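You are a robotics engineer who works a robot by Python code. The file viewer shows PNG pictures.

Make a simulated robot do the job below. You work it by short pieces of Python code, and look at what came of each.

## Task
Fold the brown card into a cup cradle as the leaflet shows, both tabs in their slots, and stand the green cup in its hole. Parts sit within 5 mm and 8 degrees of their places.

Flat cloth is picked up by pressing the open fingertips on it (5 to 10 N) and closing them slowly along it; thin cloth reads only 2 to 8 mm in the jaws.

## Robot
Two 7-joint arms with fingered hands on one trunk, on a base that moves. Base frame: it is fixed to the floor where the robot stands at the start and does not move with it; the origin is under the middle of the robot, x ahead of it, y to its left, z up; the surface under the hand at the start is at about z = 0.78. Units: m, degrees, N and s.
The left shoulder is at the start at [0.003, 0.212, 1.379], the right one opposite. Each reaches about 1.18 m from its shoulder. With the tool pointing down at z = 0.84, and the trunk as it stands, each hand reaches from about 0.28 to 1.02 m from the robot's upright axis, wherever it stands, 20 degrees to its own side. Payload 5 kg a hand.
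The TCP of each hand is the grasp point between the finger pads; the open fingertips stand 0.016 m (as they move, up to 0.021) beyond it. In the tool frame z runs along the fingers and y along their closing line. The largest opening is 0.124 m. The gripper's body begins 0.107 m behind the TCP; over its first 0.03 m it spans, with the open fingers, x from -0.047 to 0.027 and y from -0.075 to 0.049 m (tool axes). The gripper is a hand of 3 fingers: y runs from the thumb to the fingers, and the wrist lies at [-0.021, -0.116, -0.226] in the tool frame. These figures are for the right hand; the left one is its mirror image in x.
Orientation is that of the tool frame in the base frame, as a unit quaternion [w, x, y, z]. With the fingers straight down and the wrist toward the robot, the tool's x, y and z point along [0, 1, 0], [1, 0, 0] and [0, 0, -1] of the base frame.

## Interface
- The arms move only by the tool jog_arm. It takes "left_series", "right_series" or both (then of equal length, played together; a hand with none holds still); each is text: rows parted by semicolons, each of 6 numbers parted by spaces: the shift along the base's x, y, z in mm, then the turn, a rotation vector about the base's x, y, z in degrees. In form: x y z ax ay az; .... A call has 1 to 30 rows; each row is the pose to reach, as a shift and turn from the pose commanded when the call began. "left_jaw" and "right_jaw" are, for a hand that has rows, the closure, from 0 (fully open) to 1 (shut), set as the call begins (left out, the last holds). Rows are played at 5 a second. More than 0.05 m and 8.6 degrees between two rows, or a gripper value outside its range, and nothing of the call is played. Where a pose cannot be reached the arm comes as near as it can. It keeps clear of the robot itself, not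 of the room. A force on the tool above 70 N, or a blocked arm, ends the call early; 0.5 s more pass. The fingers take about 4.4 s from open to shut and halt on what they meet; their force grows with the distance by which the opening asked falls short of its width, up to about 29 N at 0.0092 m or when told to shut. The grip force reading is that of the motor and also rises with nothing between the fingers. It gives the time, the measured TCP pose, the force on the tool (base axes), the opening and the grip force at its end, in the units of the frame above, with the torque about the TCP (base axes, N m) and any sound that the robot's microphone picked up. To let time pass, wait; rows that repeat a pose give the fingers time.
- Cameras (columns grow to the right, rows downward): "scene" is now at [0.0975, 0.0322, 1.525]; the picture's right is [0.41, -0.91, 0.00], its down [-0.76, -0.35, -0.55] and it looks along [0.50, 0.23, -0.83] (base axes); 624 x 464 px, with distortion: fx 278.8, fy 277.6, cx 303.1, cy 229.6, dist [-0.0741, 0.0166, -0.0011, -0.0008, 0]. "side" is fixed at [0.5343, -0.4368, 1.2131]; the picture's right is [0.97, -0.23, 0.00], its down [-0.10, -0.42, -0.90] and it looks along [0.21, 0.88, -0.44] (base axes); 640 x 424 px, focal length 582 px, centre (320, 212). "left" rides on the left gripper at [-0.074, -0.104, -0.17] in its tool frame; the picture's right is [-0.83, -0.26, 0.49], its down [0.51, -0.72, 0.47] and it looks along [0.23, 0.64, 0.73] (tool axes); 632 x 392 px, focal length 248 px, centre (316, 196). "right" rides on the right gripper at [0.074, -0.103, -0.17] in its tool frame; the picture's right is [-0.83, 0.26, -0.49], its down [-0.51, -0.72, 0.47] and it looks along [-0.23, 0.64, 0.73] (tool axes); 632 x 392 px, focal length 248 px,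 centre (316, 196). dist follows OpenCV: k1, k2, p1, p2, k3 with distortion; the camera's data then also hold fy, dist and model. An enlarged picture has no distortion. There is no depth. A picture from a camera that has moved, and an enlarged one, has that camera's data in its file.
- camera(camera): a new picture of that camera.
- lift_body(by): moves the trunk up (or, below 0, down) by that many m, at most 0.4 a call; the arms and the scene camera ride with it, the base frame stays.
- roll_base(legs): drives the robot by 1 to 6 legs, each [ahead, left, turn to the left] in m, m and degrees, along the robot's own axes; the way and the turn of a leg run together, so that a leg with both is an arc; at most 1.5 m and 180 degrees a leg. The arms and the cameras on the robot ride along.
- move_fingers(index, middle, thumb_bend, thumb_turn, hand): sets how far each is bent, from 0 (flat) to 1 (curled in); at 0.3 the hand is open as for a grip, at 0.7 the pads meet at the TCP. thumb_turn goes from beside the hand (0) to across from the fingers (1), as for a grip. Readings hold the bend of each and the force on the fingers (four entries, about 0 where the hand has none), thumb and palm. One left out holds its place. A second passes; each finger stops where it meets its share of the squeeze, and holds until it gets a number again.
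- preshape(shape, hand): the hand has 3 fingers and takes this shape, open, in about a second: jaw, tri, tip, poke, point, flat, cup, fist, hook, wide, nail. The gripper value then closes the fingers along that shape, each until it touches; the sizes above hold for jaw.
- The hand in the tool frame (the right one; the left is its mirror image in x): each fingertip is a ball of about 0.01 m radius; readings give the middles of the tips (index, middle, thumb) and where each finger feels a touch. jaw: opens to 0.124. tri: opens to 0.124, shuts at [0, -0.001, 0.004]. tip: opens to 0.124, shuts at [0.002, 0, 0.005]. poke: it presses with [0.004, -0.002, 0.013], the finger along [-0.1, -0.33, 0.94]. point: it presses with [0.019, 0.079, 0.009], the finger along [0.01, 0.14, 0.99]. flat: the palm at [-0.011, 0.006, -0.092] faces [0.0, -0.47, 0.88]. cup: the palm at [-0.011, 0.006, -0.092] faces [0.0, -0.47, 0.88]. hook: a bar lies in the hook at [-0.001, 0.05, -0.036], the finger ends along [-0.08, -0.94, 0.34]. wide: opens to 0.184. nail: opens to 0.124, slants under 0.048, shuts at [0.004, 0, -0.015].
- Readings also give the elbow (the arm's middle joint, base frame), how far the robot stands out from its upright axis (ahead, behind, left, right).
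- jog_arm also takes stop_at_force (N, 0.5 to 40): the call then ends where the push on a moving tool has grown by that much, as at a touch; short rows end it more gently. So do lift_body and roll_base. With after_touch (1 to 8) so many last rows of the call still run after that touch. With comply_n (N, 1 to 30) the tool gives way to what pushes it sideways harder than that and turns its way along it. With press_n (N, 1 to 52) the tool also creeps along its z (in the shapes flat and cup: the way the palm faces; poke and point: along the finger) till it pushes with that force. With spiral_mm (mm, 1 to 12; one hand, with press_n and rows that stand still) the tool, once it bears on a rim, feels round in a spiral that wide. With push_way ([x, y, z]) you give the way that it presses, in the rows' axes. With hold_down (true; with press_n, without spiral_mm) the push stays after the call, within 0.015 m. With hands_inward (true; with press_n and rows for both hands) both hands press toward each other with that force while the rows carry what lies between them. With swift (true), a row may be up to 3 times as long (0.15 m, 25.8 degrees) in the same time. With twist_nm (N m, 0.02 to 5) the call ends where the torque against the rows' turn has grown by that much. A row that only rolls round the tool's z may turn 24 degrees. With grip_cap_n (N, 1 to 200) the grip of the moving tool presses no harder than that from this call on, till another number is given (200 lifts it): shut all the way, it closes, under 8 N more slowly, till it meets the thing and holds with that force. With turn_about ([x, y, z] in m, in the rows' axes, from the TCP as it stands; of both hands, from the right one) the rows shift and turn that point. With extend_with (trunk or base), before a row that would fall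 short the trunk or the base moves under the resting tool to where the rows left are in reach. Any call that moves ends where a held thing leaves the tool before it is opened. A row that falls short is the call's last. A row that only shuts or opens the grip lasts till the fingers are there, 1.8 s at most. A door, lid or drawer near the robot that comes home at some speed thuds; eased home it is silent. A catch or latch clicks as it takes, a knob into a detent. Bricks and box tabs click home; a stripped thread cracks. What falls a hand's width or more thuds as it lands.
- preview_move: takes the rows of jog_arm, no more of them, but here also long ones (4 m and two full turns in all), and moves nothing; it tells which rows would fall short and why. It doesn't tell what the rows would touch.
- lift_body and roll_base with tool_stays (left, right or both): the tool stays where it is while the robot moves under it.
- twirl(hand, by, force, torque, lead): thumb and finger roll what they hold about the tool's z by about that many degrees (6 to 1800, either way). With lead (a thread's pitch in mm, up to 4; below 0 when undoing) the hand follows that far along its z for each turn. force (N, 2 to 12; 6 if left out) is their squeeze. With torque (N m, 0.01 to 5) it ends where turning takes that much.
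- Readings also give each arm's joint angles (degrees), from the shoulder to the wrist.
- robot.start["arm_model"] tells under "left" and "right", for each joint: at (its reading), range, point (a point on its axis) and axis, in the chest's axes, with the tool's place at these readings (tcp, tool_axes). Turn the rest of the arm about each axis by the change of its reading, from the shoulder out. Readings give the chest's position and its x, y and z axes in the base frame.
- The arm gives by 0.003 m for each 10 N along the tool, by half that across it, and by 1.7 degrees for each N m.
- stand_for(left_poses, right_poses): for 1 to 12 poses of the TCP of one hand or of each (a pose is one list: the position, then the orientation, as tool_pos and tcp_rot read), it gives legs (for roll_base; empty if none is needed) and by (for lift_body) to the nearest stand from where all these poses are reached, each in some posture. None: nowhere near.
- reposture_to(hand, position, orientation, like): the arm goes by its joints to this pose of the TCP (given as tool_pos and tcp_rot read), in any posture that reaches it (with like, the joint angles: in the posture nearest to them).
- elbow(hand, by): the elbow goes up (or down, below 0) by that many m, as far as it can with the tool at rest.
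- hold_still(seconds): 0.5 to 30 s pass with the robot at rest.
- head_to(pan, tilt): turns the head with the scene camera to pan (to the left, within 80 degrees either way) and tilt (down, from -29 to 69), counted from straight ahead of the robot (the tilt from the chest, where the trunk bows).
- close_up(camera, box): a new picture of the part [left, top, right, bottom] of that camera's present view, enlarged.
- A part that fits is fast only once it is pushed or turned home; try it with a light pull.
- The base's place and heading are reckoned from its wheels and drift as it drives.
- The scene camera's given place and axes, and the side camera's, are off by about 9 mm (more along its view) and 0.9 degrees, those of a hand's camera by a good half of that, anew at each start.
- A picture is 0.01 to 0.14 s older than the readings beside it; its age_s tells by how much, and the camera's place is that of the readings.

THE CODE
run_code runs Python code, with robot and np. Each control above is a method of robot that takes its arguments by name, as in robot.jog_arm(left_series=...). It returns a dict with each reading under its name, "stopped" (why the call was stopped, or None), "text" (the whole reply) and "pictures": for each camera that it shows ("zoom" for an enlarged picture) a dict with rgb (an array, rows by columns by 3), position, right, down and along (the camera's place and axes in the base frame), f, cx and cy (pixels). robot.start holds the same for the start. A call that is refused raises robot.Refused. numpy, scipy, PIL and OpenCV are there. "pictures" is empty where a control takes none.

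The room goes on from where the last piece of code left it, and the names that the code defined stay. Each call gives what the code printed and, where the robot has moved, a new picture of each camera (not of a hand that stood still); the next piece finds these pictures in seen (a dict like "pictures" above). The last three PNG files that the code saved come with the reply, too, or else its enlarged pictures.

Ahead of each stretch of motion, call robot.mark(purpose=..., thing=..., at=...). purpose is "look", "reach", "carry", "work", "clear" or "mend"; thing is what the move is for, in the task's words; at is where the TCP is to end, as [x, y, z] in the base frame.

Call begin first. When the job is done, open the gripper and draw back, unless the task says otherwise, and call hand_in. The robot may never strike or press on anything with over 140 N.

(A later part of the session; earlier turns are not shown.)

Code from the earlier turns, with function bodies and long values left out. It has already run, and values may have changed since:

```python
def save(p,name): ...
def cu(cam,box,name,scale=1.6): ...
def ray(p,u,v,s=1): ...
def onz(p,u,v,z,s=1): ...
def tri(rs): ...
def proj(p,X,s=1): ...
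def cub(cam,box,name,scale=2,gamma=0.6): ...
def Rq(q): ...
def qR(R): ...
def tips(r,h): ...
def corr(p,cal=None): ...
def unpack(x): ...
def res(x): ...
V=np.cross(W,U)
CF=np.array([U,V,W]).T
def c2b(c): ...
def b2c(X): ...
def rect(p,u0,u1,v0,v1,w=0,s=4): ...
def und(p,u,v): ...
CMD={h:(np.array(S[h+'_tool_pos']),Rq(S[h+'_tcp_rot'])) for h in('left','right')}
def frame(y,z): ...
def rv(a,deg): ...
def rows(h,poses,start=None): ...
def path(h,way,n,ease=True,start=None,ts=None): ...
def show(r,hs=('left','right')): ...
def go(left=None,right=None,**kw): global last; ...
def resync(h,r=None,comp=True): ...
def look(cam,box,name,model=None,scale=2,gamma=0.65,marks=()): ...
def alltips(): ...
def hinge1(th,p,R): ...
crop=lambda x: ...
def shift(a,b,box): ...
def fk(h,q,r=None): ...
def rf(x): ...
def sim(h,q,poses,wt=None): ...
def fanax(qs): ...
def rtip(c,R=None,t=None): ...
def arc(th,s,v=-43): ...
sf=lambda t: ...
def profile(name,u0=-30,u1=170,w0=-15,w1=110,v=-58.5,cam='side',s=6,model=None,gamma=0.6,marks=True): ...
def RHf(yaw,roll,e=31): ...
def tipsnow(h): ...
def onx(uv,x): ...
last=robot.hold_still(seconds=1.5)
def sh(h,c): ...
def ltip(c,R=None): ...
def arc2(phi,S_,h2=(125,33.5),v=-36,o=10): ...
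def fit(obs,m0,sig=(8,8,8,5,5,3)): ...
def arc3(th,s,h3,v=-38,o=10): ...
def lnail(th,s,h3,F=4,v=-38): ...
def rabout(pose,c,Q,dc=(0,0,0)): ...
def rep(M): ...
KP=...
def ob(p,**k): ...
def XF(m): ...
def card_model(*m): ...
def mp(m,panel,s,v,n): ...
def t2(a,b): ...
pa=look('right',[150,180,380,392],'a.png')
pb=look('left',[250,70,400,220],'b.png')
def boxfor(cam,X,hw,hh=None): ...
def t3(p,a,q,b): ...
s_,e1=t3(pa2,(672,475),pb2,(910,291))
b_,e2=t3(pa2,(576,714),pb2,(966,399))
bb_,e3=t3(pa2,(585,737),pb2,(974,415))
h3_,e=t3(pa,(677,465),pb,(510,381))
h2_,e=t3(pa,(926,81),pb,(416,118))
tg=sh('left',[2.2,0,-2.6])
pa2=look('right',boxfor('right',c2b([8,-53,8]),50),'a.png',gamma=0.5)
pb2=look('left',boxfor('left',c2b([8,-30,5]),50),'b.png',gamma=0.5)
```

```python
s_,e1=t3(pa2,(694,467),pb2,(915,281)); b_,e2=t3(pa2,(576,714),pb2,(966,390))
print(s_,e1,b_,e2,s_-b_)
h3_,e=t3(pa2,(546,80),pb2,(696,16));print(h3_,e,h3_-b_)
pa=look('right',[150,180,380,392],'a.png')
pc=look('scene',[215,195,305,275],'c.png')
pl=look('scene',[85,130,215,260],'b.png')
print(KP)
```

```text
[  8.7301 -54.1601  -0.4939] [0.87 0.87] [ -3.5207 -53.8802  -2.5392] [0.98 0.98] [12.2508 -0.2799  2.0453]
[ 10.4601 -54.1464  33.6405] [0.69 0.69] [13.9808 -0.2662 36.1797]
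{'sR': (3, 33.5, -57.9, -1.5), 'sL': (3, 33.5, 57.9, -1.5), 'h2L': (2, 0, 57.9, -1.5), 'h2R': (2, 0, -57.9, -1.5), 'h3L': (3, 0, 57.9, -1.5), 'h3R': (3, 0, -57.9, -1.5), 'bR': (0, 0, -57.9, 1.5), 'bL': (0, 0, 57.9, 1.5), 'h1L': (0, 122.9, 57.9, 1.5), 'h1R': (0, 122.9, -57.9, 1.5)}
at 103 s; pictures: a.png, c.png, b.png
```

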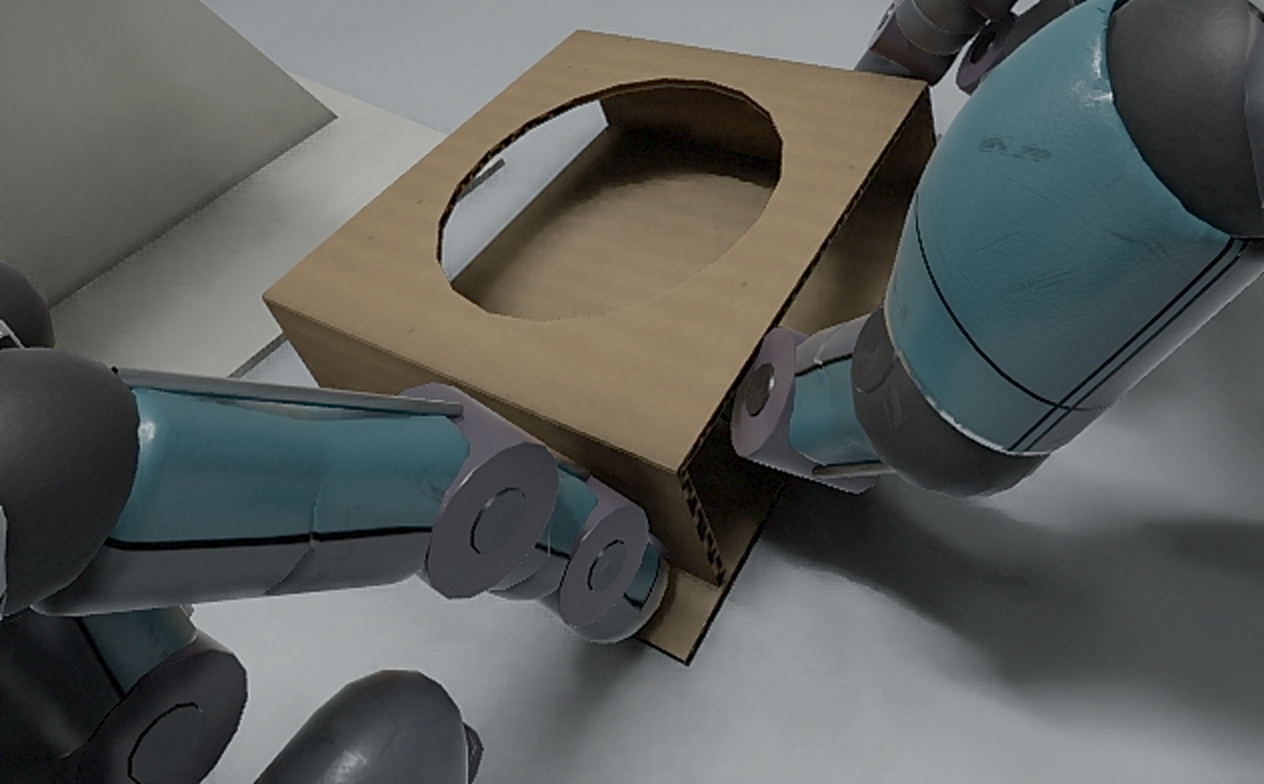

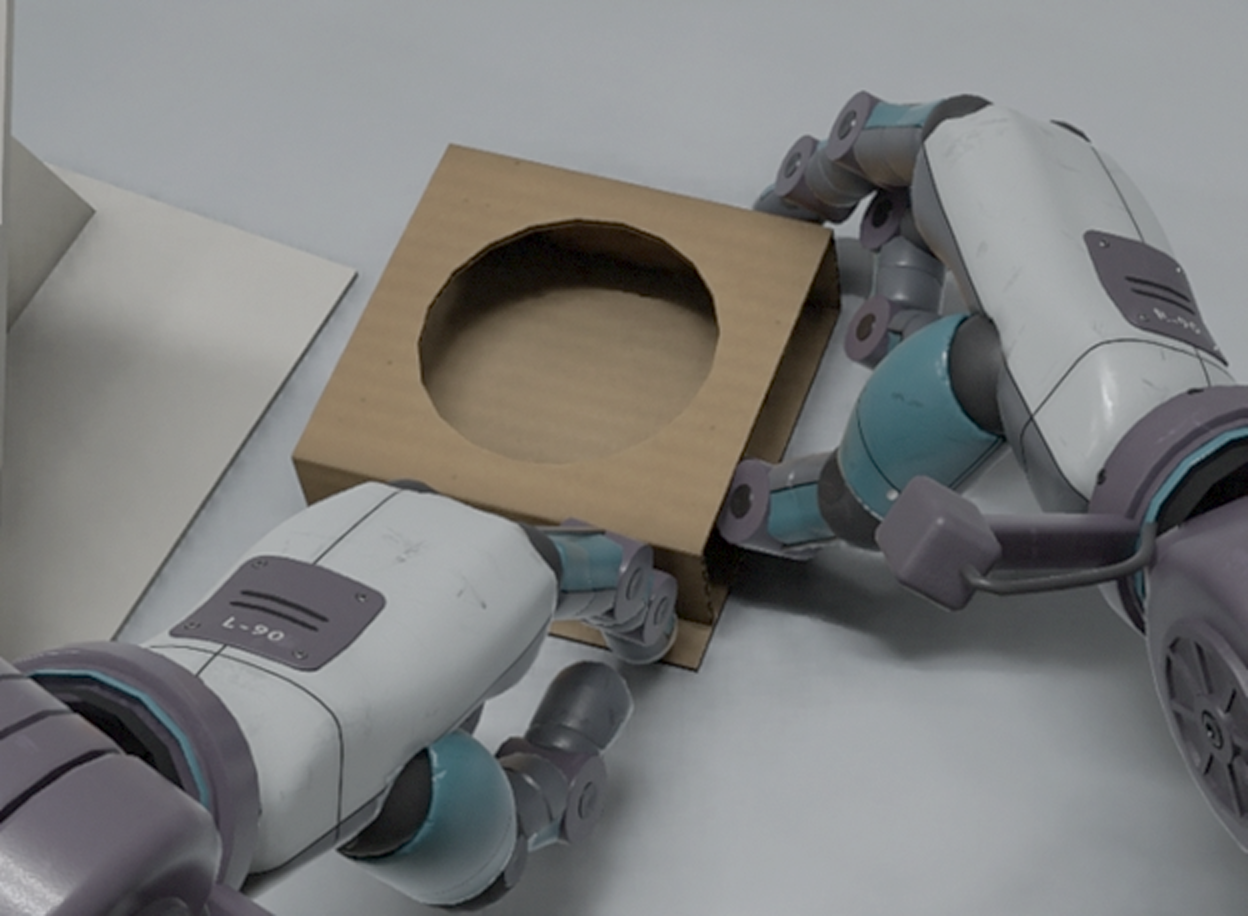

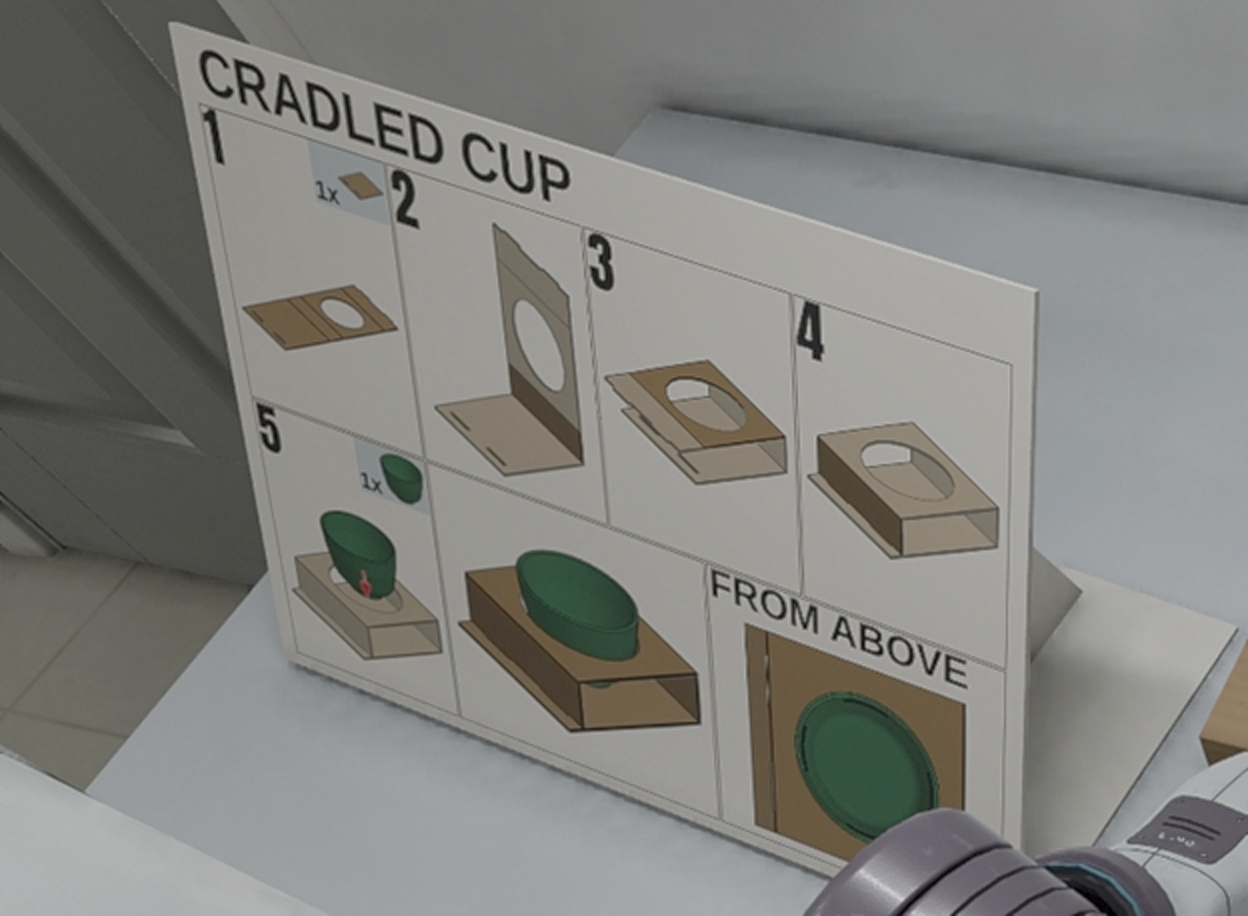

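```python
tg=sh('left',[0.3,0,5.5])
robot.mark(purpose='work',thing='brown card: light pull to check the tabs',at=tg[0].tolist())
r=go(left=path('left',[tg],3))
pa2=look('right',boxfor('right',c2b([8,-53,8]),50),'a.png',gamma=0.5)
pb2=look('left',boxfor('left',c2b([8,-30,5]),50),'b.png',gamma=0.5)
```

```text
t 103.9 stopped None {'left_touch': [[-0.015, 0.0868, -0.0032], None, None], 'right_touch': [[0.0016, 0.0404, 0.0034], None, [-0.001, -0.041, 0.015]], "left joints allow a turn about the tool's z of": [230.0, -40.0]}
left tcp [-80.1 -18.   14.9] cmd [-80.3 -17.6  14.4] rot err [-0.  -0.2 -0.2] F [-2.3  1.3 -0.3] open 0.1191 grip 0.1 ff [3.0, 0.0, 0.1, 0.0, 0.0, 0.0] bend [0.28, 1.0, 0.99, 0.87]
   tips [[-1.8, -36.6, 15.6], [-89.1, -3.9, 85.1], [-43.4, -41.6, 47.3]] elbow [-613.  151.  206.] q [-25.9, 22.4, 5.6, 131.9, 8.4, -64.0, 23.1]
right tcp [ 79.  -49.2  20.3] cmd [ 78.4 -47.3  15.1] rot err [0.4 0.8 0.4] F [ 4.  -4.2 12.7] open 0.0687 grip 0.5 ff [4.1, 0.1, 0.0, 0.1, 14.3, 0.0] bend [0.44, 0.94, 0.5, 0.99]
   tips [[127.8, -39.9, 25.7], [76.0, -101.1, 52.4], [40.5, -47.3, 15.7]] elbow [-367. -530.  147.] q [22.9, 5.7, -53.4, 88.9, 23.0, -30.8, 42.6]
at 104 s; pictures: scene, left, side, a.png, b.png
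```

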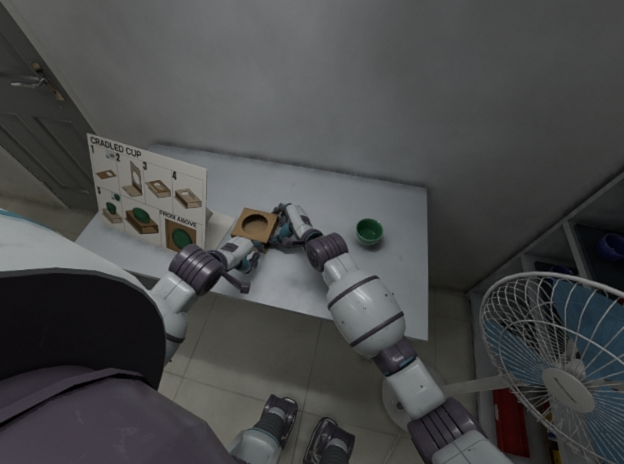

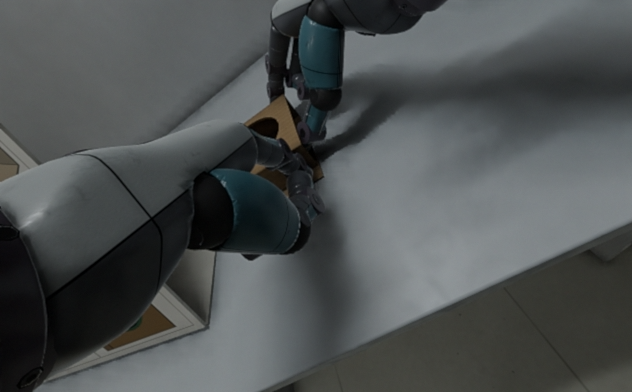

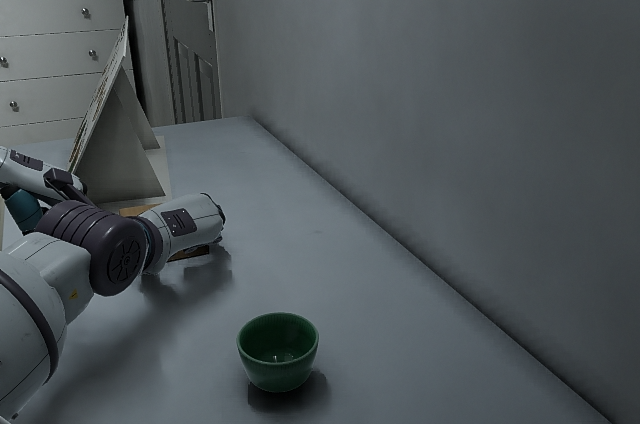

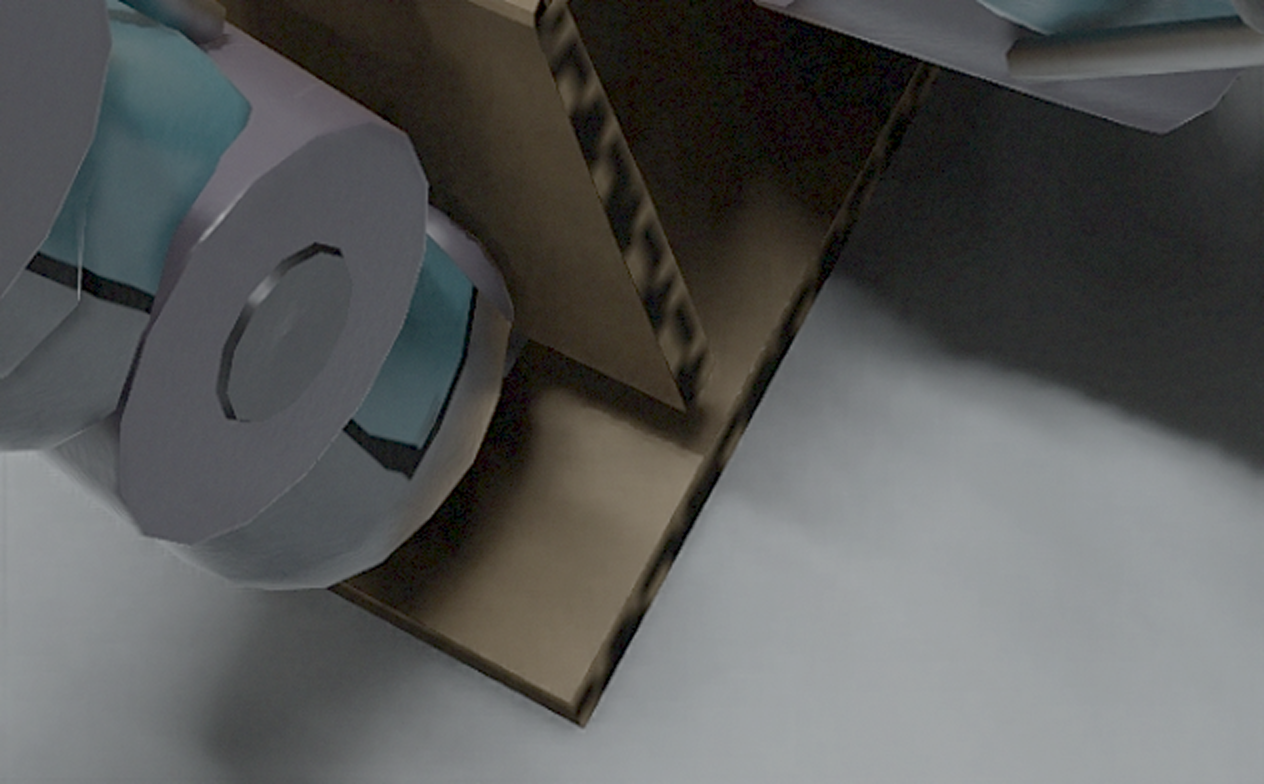

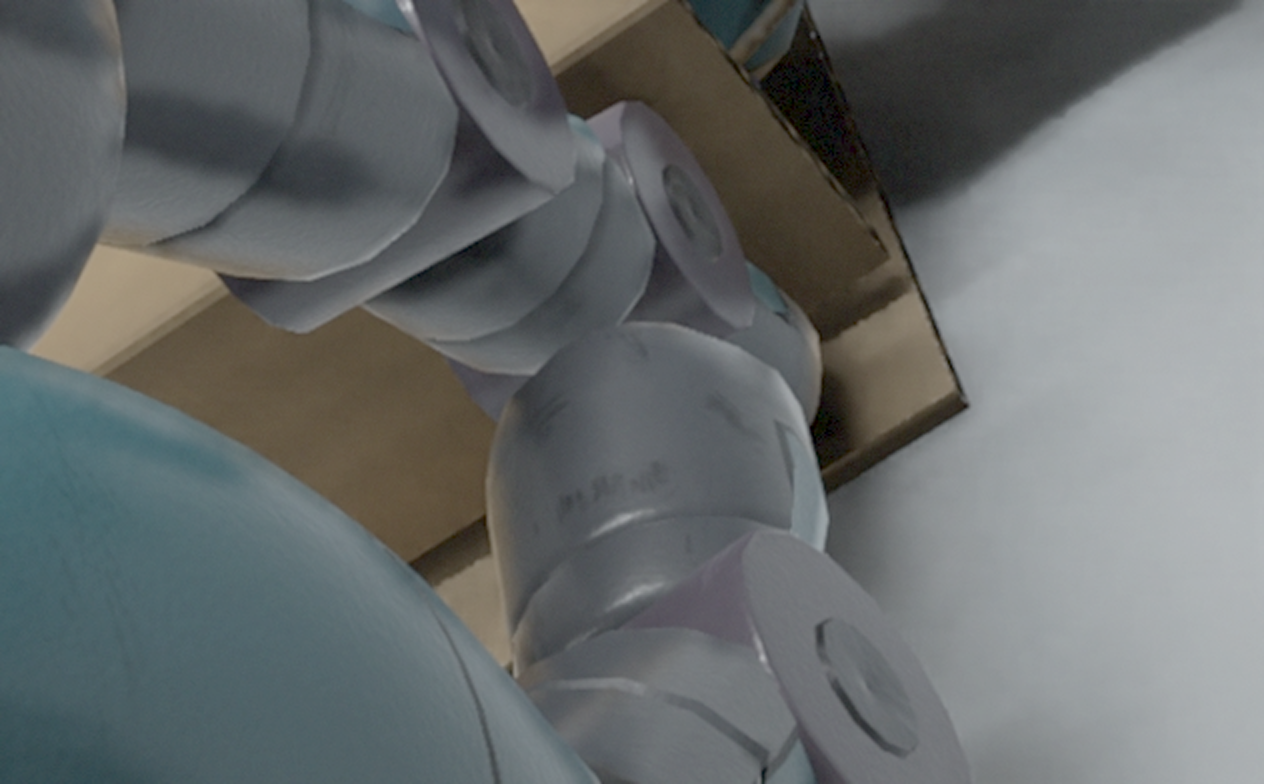

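```python
s_,e1=t3(pa2,(684,412),pb2,(887,258)); b_,e2=t3(pa2,(575,704),pb2,(959,389))
print(s_,e1,b_,e2,s_-b_)
# single-view on the side plane of the right camera (it hasn't moved)
def onv(p,uv,v):
    o,d=ray(p,*uv,2);oc=b2c(o);dc=d@CF;t=(v-oc[1])/dc[1];return oc+t*dc
B=onv(pa2,(575,704),-53.6)
for n,uv in dict(sh=(684,412),shin=(716,366),h3=(534,26),bbot=(583,727),bedge=(706,452)).items(): print(n,(onv(pa2,uv,-53.8)-B).round(1))
```

```text
[  9.9809 -53.2217   1.404 ] [0.74 0.74] [ -3.2779 -53.3277  -3.2507] [0.8 0.8] [13.2587  0.106   4.6547]
sh [12.9 -0.2  5.1]
shin [15.9 -0.2  4.3]
h3 [14.5 -0.2 38.3]
bbot [-0.3 -0.2 -1.6]
bedge [13.1 -0.2  0.5]
at 104 s; pictures: none, as the robot has not moved
```

```python
tg=sh('left',[-0.9,0,-5.3])
robot.mark(purpose='work',thing='brown card: tabs back into their slots',at=tg[0].tolist())
L=[sh('left',[-0.6,0,-1.2]),sh('left',[-0.9,0,-2.8]),sh('left',[-0.9,0,-4.3]),tg,tg]
Rr=[rabout(CMD['right'],[129,-40,25],rv(V,a)) for a in (0,0.2,0.7,1.4,2.0)]
r=go(left=L,right=Rr)
pa2=look('right',boxfor('right',c2b([8,-53,8]),50),'a.png',gamma=0.5)
pb2=look('left',boxfor('left',c2b([8,-30,5]),50),'b.png',gamma=0.5)
```

```text
t 105.3 stopped None {'left_touch': [[-0.0154, 0.087, -0.0028], None, None], 'right_touch': [[0.0012, 0.0414, 0.0038], None, [-0.0018, -0.0409, 0.0151]], "left joints allow a turn about the tool's z of": [220.0, -40.0], "right joints allow a turn about the tool's z of": [50.0, -320.0]}
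left tcp [-80.  -18.6   9.3] cmd [-81.2 -17.6   9.1] rot err [-0.1 -0.4 -0.2] F [-1.6  0.5  0.6] open 0.0 grip 0.0 ff [2.7, 0.1, 0.0, 0.1, 0.1, 0.1] bend [0.28, 1.0, 0.99, 0.87]
   tips [[-1.7, -37.2, 10.3], [-89.3, -4.4, 79.4], [-43.4, -42.2, 41.9]] elbow [-613.  151.  205.] q [-26.1, 22.1, 5.6, 131.6, 8.0, -63.0, 23.1]
right tcp [ 80.3 -46.6  19.7] cmd [ 78.1 -47.3  16.8] rot err [0.4 0.5 0.3] F [ 5.2 -1.3  7.3] open 0.0683 grip 1.0 ff [3.3, 0.1, 0.1, 0.0, 7.5, 0.0] bend [0.44, 0.94, 0.51, 1.0]
   tips [[127.3, -37.0, 23.6], [78.2, -98.5, 52.0], [42.6, -46.1, 14.7]] elbow [-365. -529.  144.] q [23.0, 5.5, -53.2, 88.8, 23.6, -32.2, 43.2]
at 105 s; pictures: scene, left, side, a.png, b.png
```

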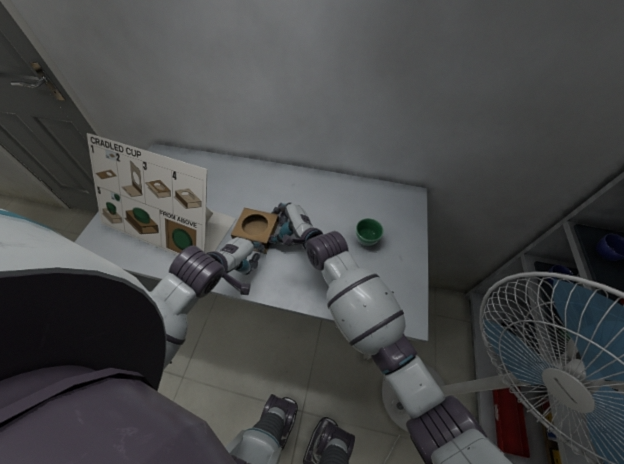

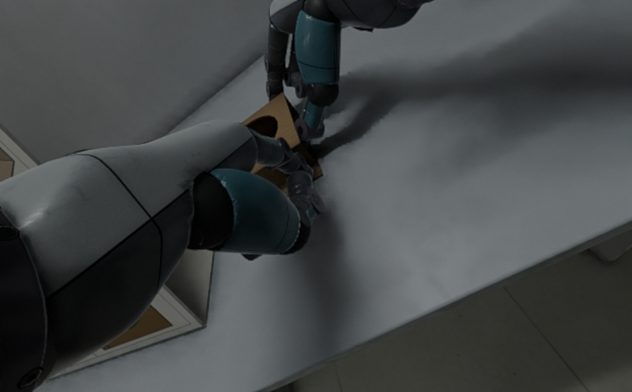

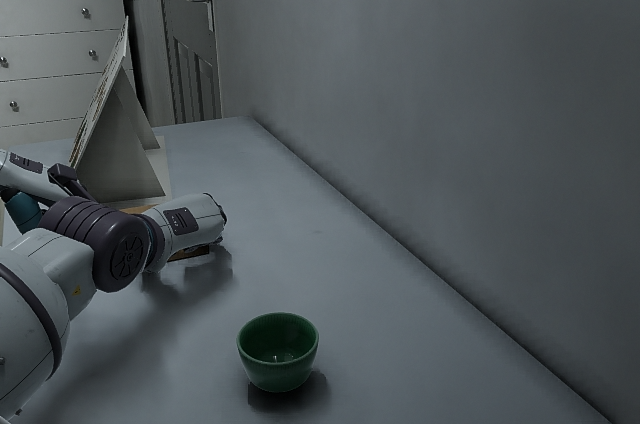

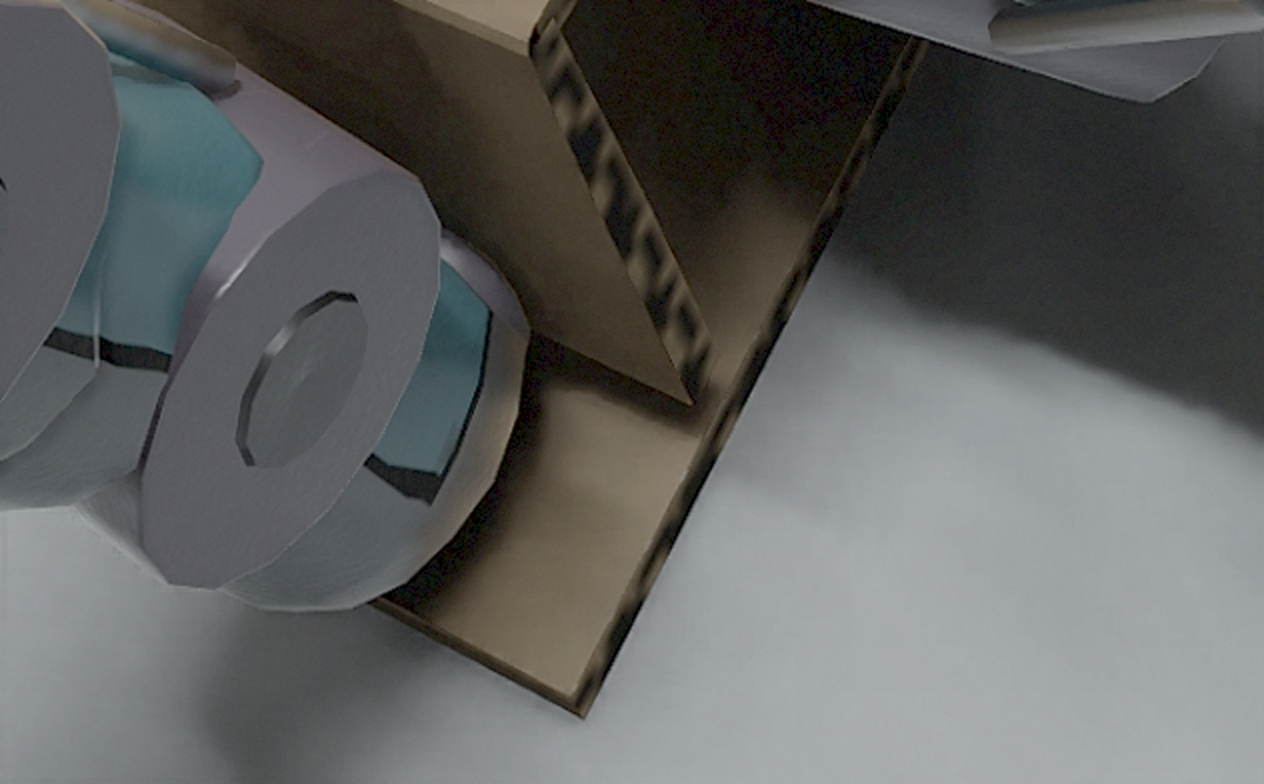

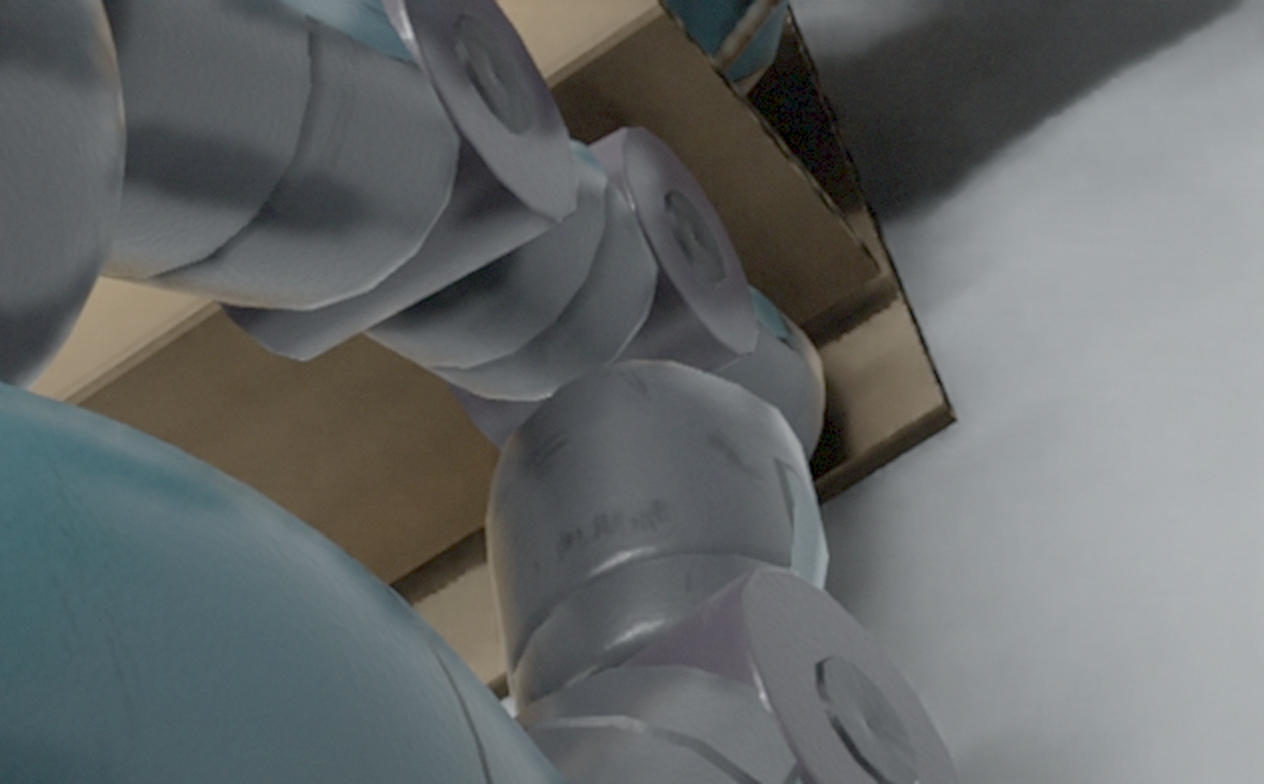

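```python
s_,e1=t3(pa2,(692,405),pb2,(880,274)); b_,e2=t3(pa2,(577,699),pb2,(948,402))
print(s_,e1,b_,e2,s_-b_)
B=onv(pa2,(577,699),b_[1])
for n,uv in dict(sh=(692,405),shin=(720,358),h3=(528,52),bbot=(585,719)).items(): print(n,(onv(pa2,uv,b_[1]-0.1)-B).round(1))
print(last['text'])
```

```text
[ 11.8608 -51.8964  -1.2038] [0.28 0.28] [ -2.1376 -51.9986  -4.7435] [0.41 0.41] [13.9984  0.1022  3.5397]
sh [13.8 -0.1  3.7]
shin [16.7 -0.1  3.2]
h3 [14.8 -0.1 37.6]
bbot [-0.3 -0.1 -1.7]
clock: 105.3
left_tool_pos: [0.3498, 0.3251, 0.791]
left_tcp_rot: [0.003, 0.643, 0.766, 0.002]
left_force: [-1.7, 0.2, 0.6]
left_ft_torque: [0.02, -0.12, 0.02]
left_opening: 0.0
left_grip_force: 0.0
left_shape: point
left_bend: [0.28, 1.0, 0.99, 0.87]
left_finger forces: [2.7, 0.1, 0.0, 0.1, 0.1, 0.1]
left_fingertips: [[-0.0183, 0.0784, -0.0004], [0.014, -0.0089, -0.0702], [-0.0235, 0.0369, -0.0323]]
left_touch: [[-0.0154, 0.087, -0.0028], -, -]
left_joint angles: [-26.1, 22.1, 5.6, 131.6, 8.0, -63.0, 23.1]
left_elbow: [-0.2045, 0.3974, 0.987]
right_tool_pos: [0.5125, 0.3259, 0.8014]
right_tcp_rot: [-0.261, 0.516, 0.764, 0.284]
right_force: [5.4, -0.4, 7.3]
right_ft_torque: [-0.01, 0.27, -0.07]
right_opening: 0.0683
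right_grip_force: 1.0
right_shape: tip
right_bend: [0.44, 0.94, 0.51, 1.0]
right_finger forces: [3.3, 0.1, 0.1, 0.0, 7.5, 0.0]
right_fingertips: [[-0.0007, 0.0479, 0.0051], [-0.013, -0.0037, -0.0596], [0.0048, -0.0376, 0.0031]]
right_touch: [[0.0012, 0.0414, 0.0038], -, [-0.0018, -0.0409, 0.0151]]
right_joint angles: [23.0, 5.5, -53.2, 88.8, 23.6, -32.2, 43.2]
right_elbow: [0.1592, -0.2274, 0.9258]
left joints allow a turn about the tool's z of: [220.0, -40.0]
right joints allow a turn about the tool's z of: [50.0, -320.0]
trunk travel left (down, up): [-0.564, 0.0]
robot x, y, heading: [0.0004, -0.003, -0.2]
stands out: [0.584, 0.284, 0.475, 0.313]
chest position: [-0.0176, 0.0, 1.382]
chest axes: [[0.9934, 0.0, -0.1144], [0.0, 1.0, 0.0004], [0.1144, -0.0004, 0.9934]]
head pan, tilt: [24.5, 56.5]
at 105 s; pictures: none, as the robot has not moved
```

```python
tg=sh('left',[-1.8,0,-2.0])
robot.mark(purpose='work',thing='brown card: tabs back into their slots',at=tg[0].tolist())
r=go(left=[sh('left',[-0.8,0,-0.1]),sh('left',[-1.4,0,-0.4]),sh('left',[-1.7,0,-1.1]),tg,tg])
pa2=look('right',boxfor('right',c2b([8,-53,8]),50),'a.png',gamma=0.5)
pb2=look('left',boxfor('left',c2b([8,-30,5]),50),'b.png',gamma=0.5)
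```

```text
t 106.6 stopped None {'left_touch': [[-0.0175, 0.0832, 0.0024], None, None], 'right_touch': [[0.0008, 0.0405, 0.0041], None, [-0.0014, -0.0421, 0.0155]], "left joints allow a turn about the tool's z of": [220.0, -40.0]}
left tcp [-82.2 -17.1   9.1] cmd [-83.  -17.6   7.1] rot err [-0.1 -0.4 -0.2] F [-1.1 -0.3  1.3] open 0.0 grip 0.1 ff [3.4, 0.0, 0.0, 0.1, 0.0, 0.0] bend [0.28, 1.0, 0.99, 0.87]
   tips [[-3.8, -35.7, 10.1], [-91.5, -2.9, 79.2], [-45.6, -40.7, 41.7]] elbow [-616.  150.  208.] q [-26.5, 22.4, 5.4, 131.5, 7.9, -62.6, 23.5]
right tcp [ 79.9 -46.3  19.9] cmd [ 78.1 -47.3  16.8] rot err [0.3 0.4 0. ] F [ 4.7 -0.6  9.1] open 0.0682 grip 0.6 ff [2.7, 0.0, 0.1, 0.1, 9.1, 0.0] bend [0.45, 0.94, 0.51, 1.0]
   tips [[127.0, -36.9, 23.8], [77.6, -98.2, 52.2], [41.0, -45.8, 15.8]] elbow [-365. -529.  149.] q [23.1, 5.6, -53.4, 88.9, 23.2, -32.2, 43.7]
at 107 s; pictures: scene, side, a.png, b.png
```

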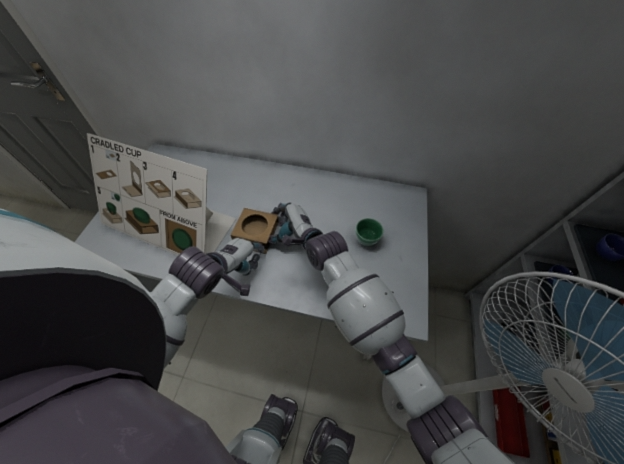

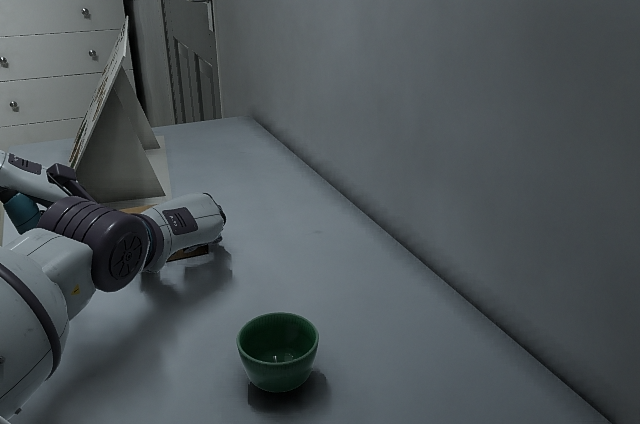

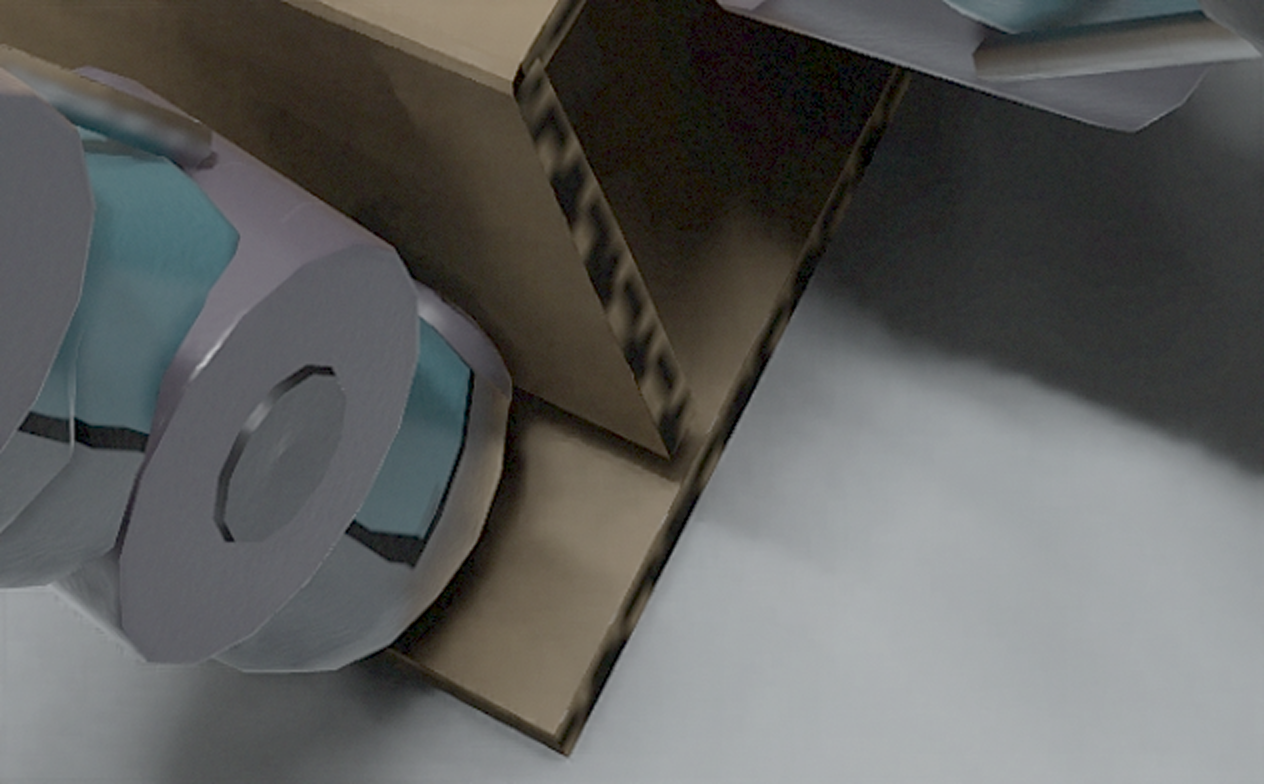

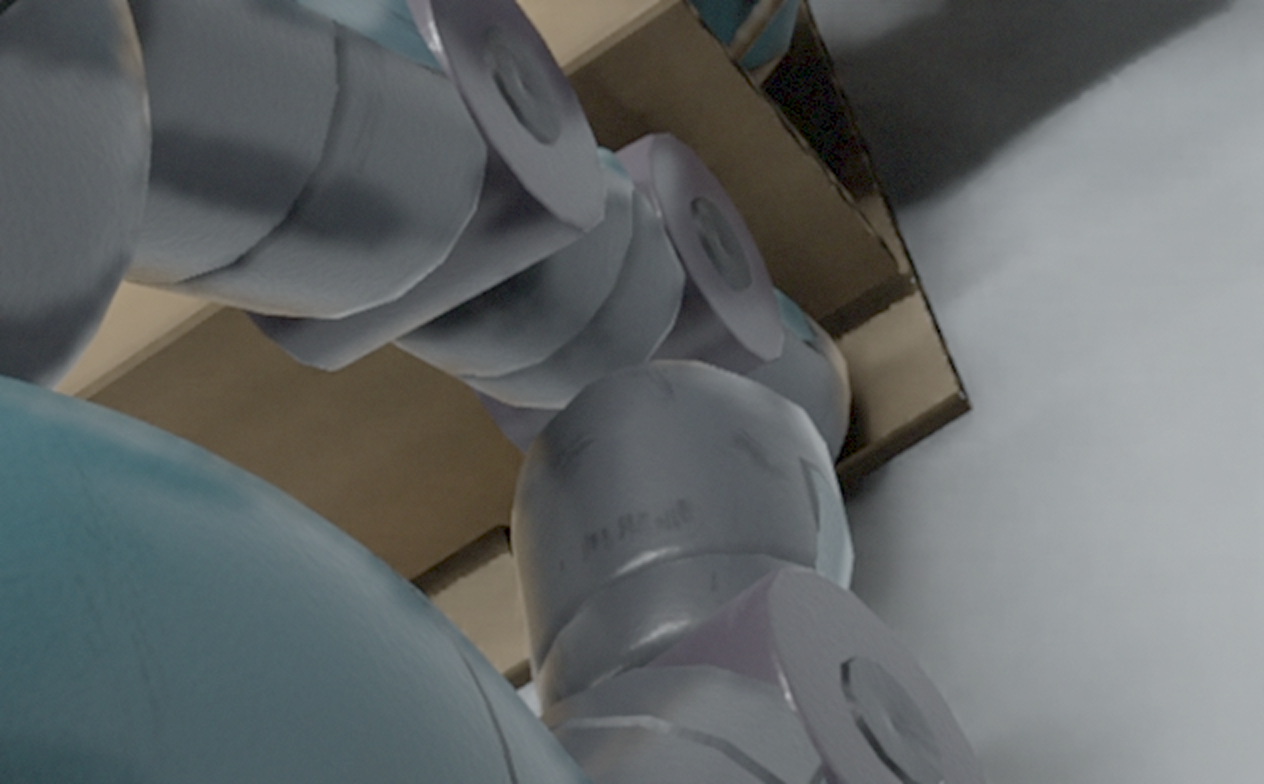

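```python
s_,e1=t3(pa2,(670,458),pb2,(902,274)); b_,e2=t3(pa2,(560,739),pb2,(963,390))
print(s_,e1,b_,e2,s_-b_)
B=onv(pa2,(560,739),b_[1])
for n,uv in dict(sh=(670,458),shin=(699,412),h3=(513,92),bbot=(567,757)).items(): print(n,(onv(pa2,uv,b_[1]-0.1)-B).round(1))
pa=look('right',[150,180,380,392],'a.png',gamma=0.5)
pb=look('left',[270,90,380,210],'b.png',gamma=0.5)
pc2=look('scene',[245,235,290,268],'c.png',gamma=0.5)
```

```text
[  7.5964 -53.6735   1.3214] [0.45 0.45] [ -5.631  -53.9844  -1.1317] [0.42 0.42] [13.2274  0.3109  2.4531]
sh [12.9 -0.1  3.4]
shin [15.7 -0.1  2.7]
h3 [14.6 -0.1 36.7]
bbot [-0.2 -0.1 -1.5]
at 107 s; pictures: a.png, b.png, c.png
```

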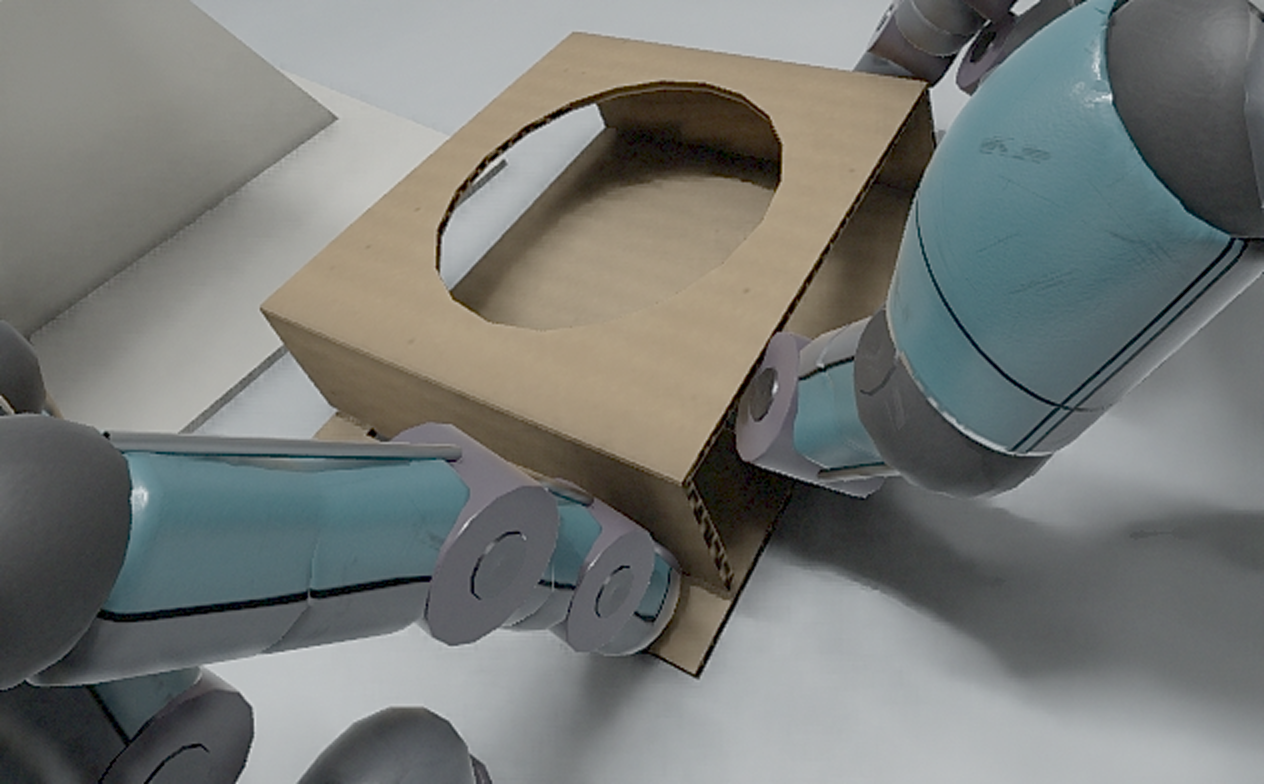

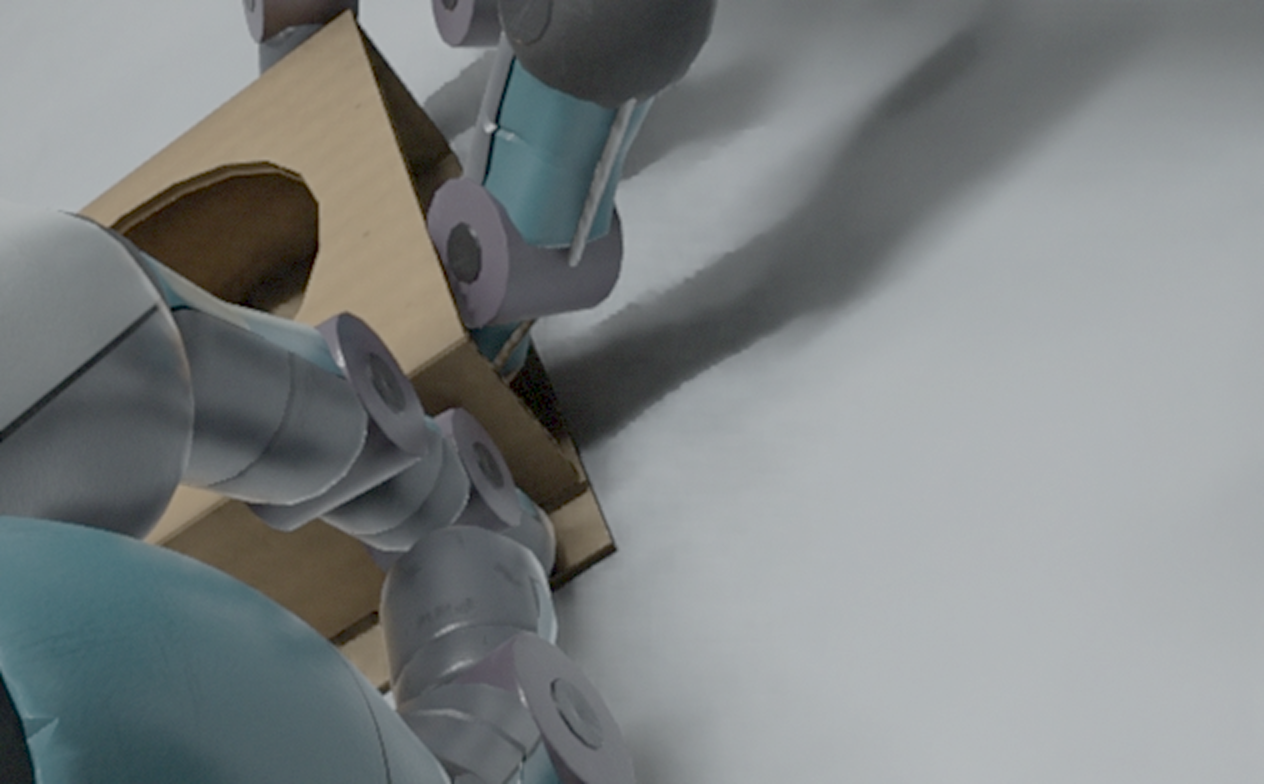

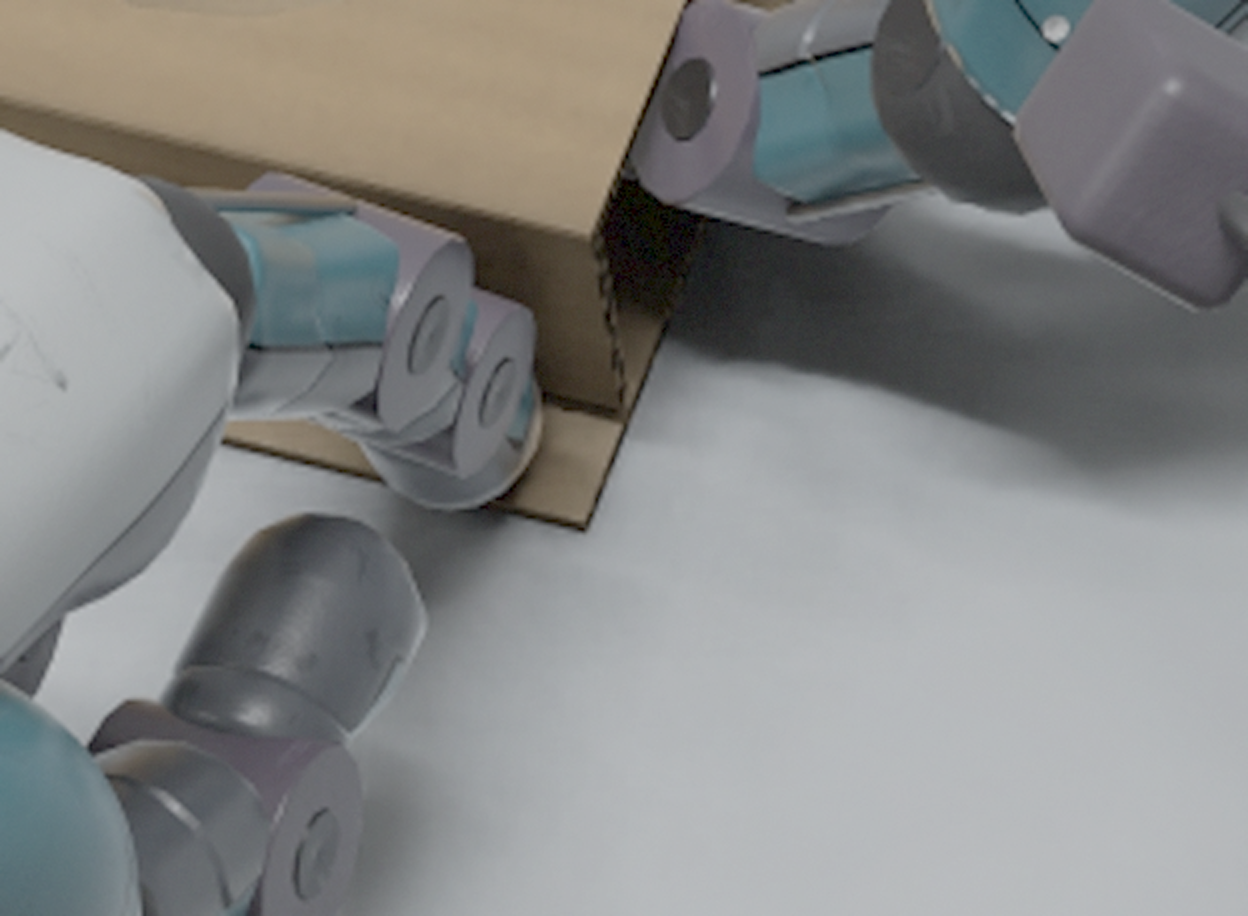

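```python
b0,_=t3(pa,(697,672),pb,(612,541));print('base',b0)
for n,(a,b) in dict(dip=((613,590),(486,460)),pip=((498,565),(386,378)),h3=((683,484),(466,341)),sh=((729,592),(583,480)),h2=((926,82),(352,10))).items():
    X,e=t3(pa,a,pb,b);print(n,(X-b0).round(1),e)
pz=look('right',[190,270,270,320],'a.png',gamma=0.5)
```

```text
base [ -5.1152 -53.7189  -1.3378]
dip [-1.5  6.  29.2] [0.19 0.19]
pip [-12.    5.9  58.3] [0.1 0.1]
h3 [14.5  0.1 36.9] [0.2 0.2]
sh [12.8 -0.1  2.8] [0.52 0.52]
h2 [123.2  -2.7  36.9] [0.63 0.63]
at 107 s; pictures: a.png
```

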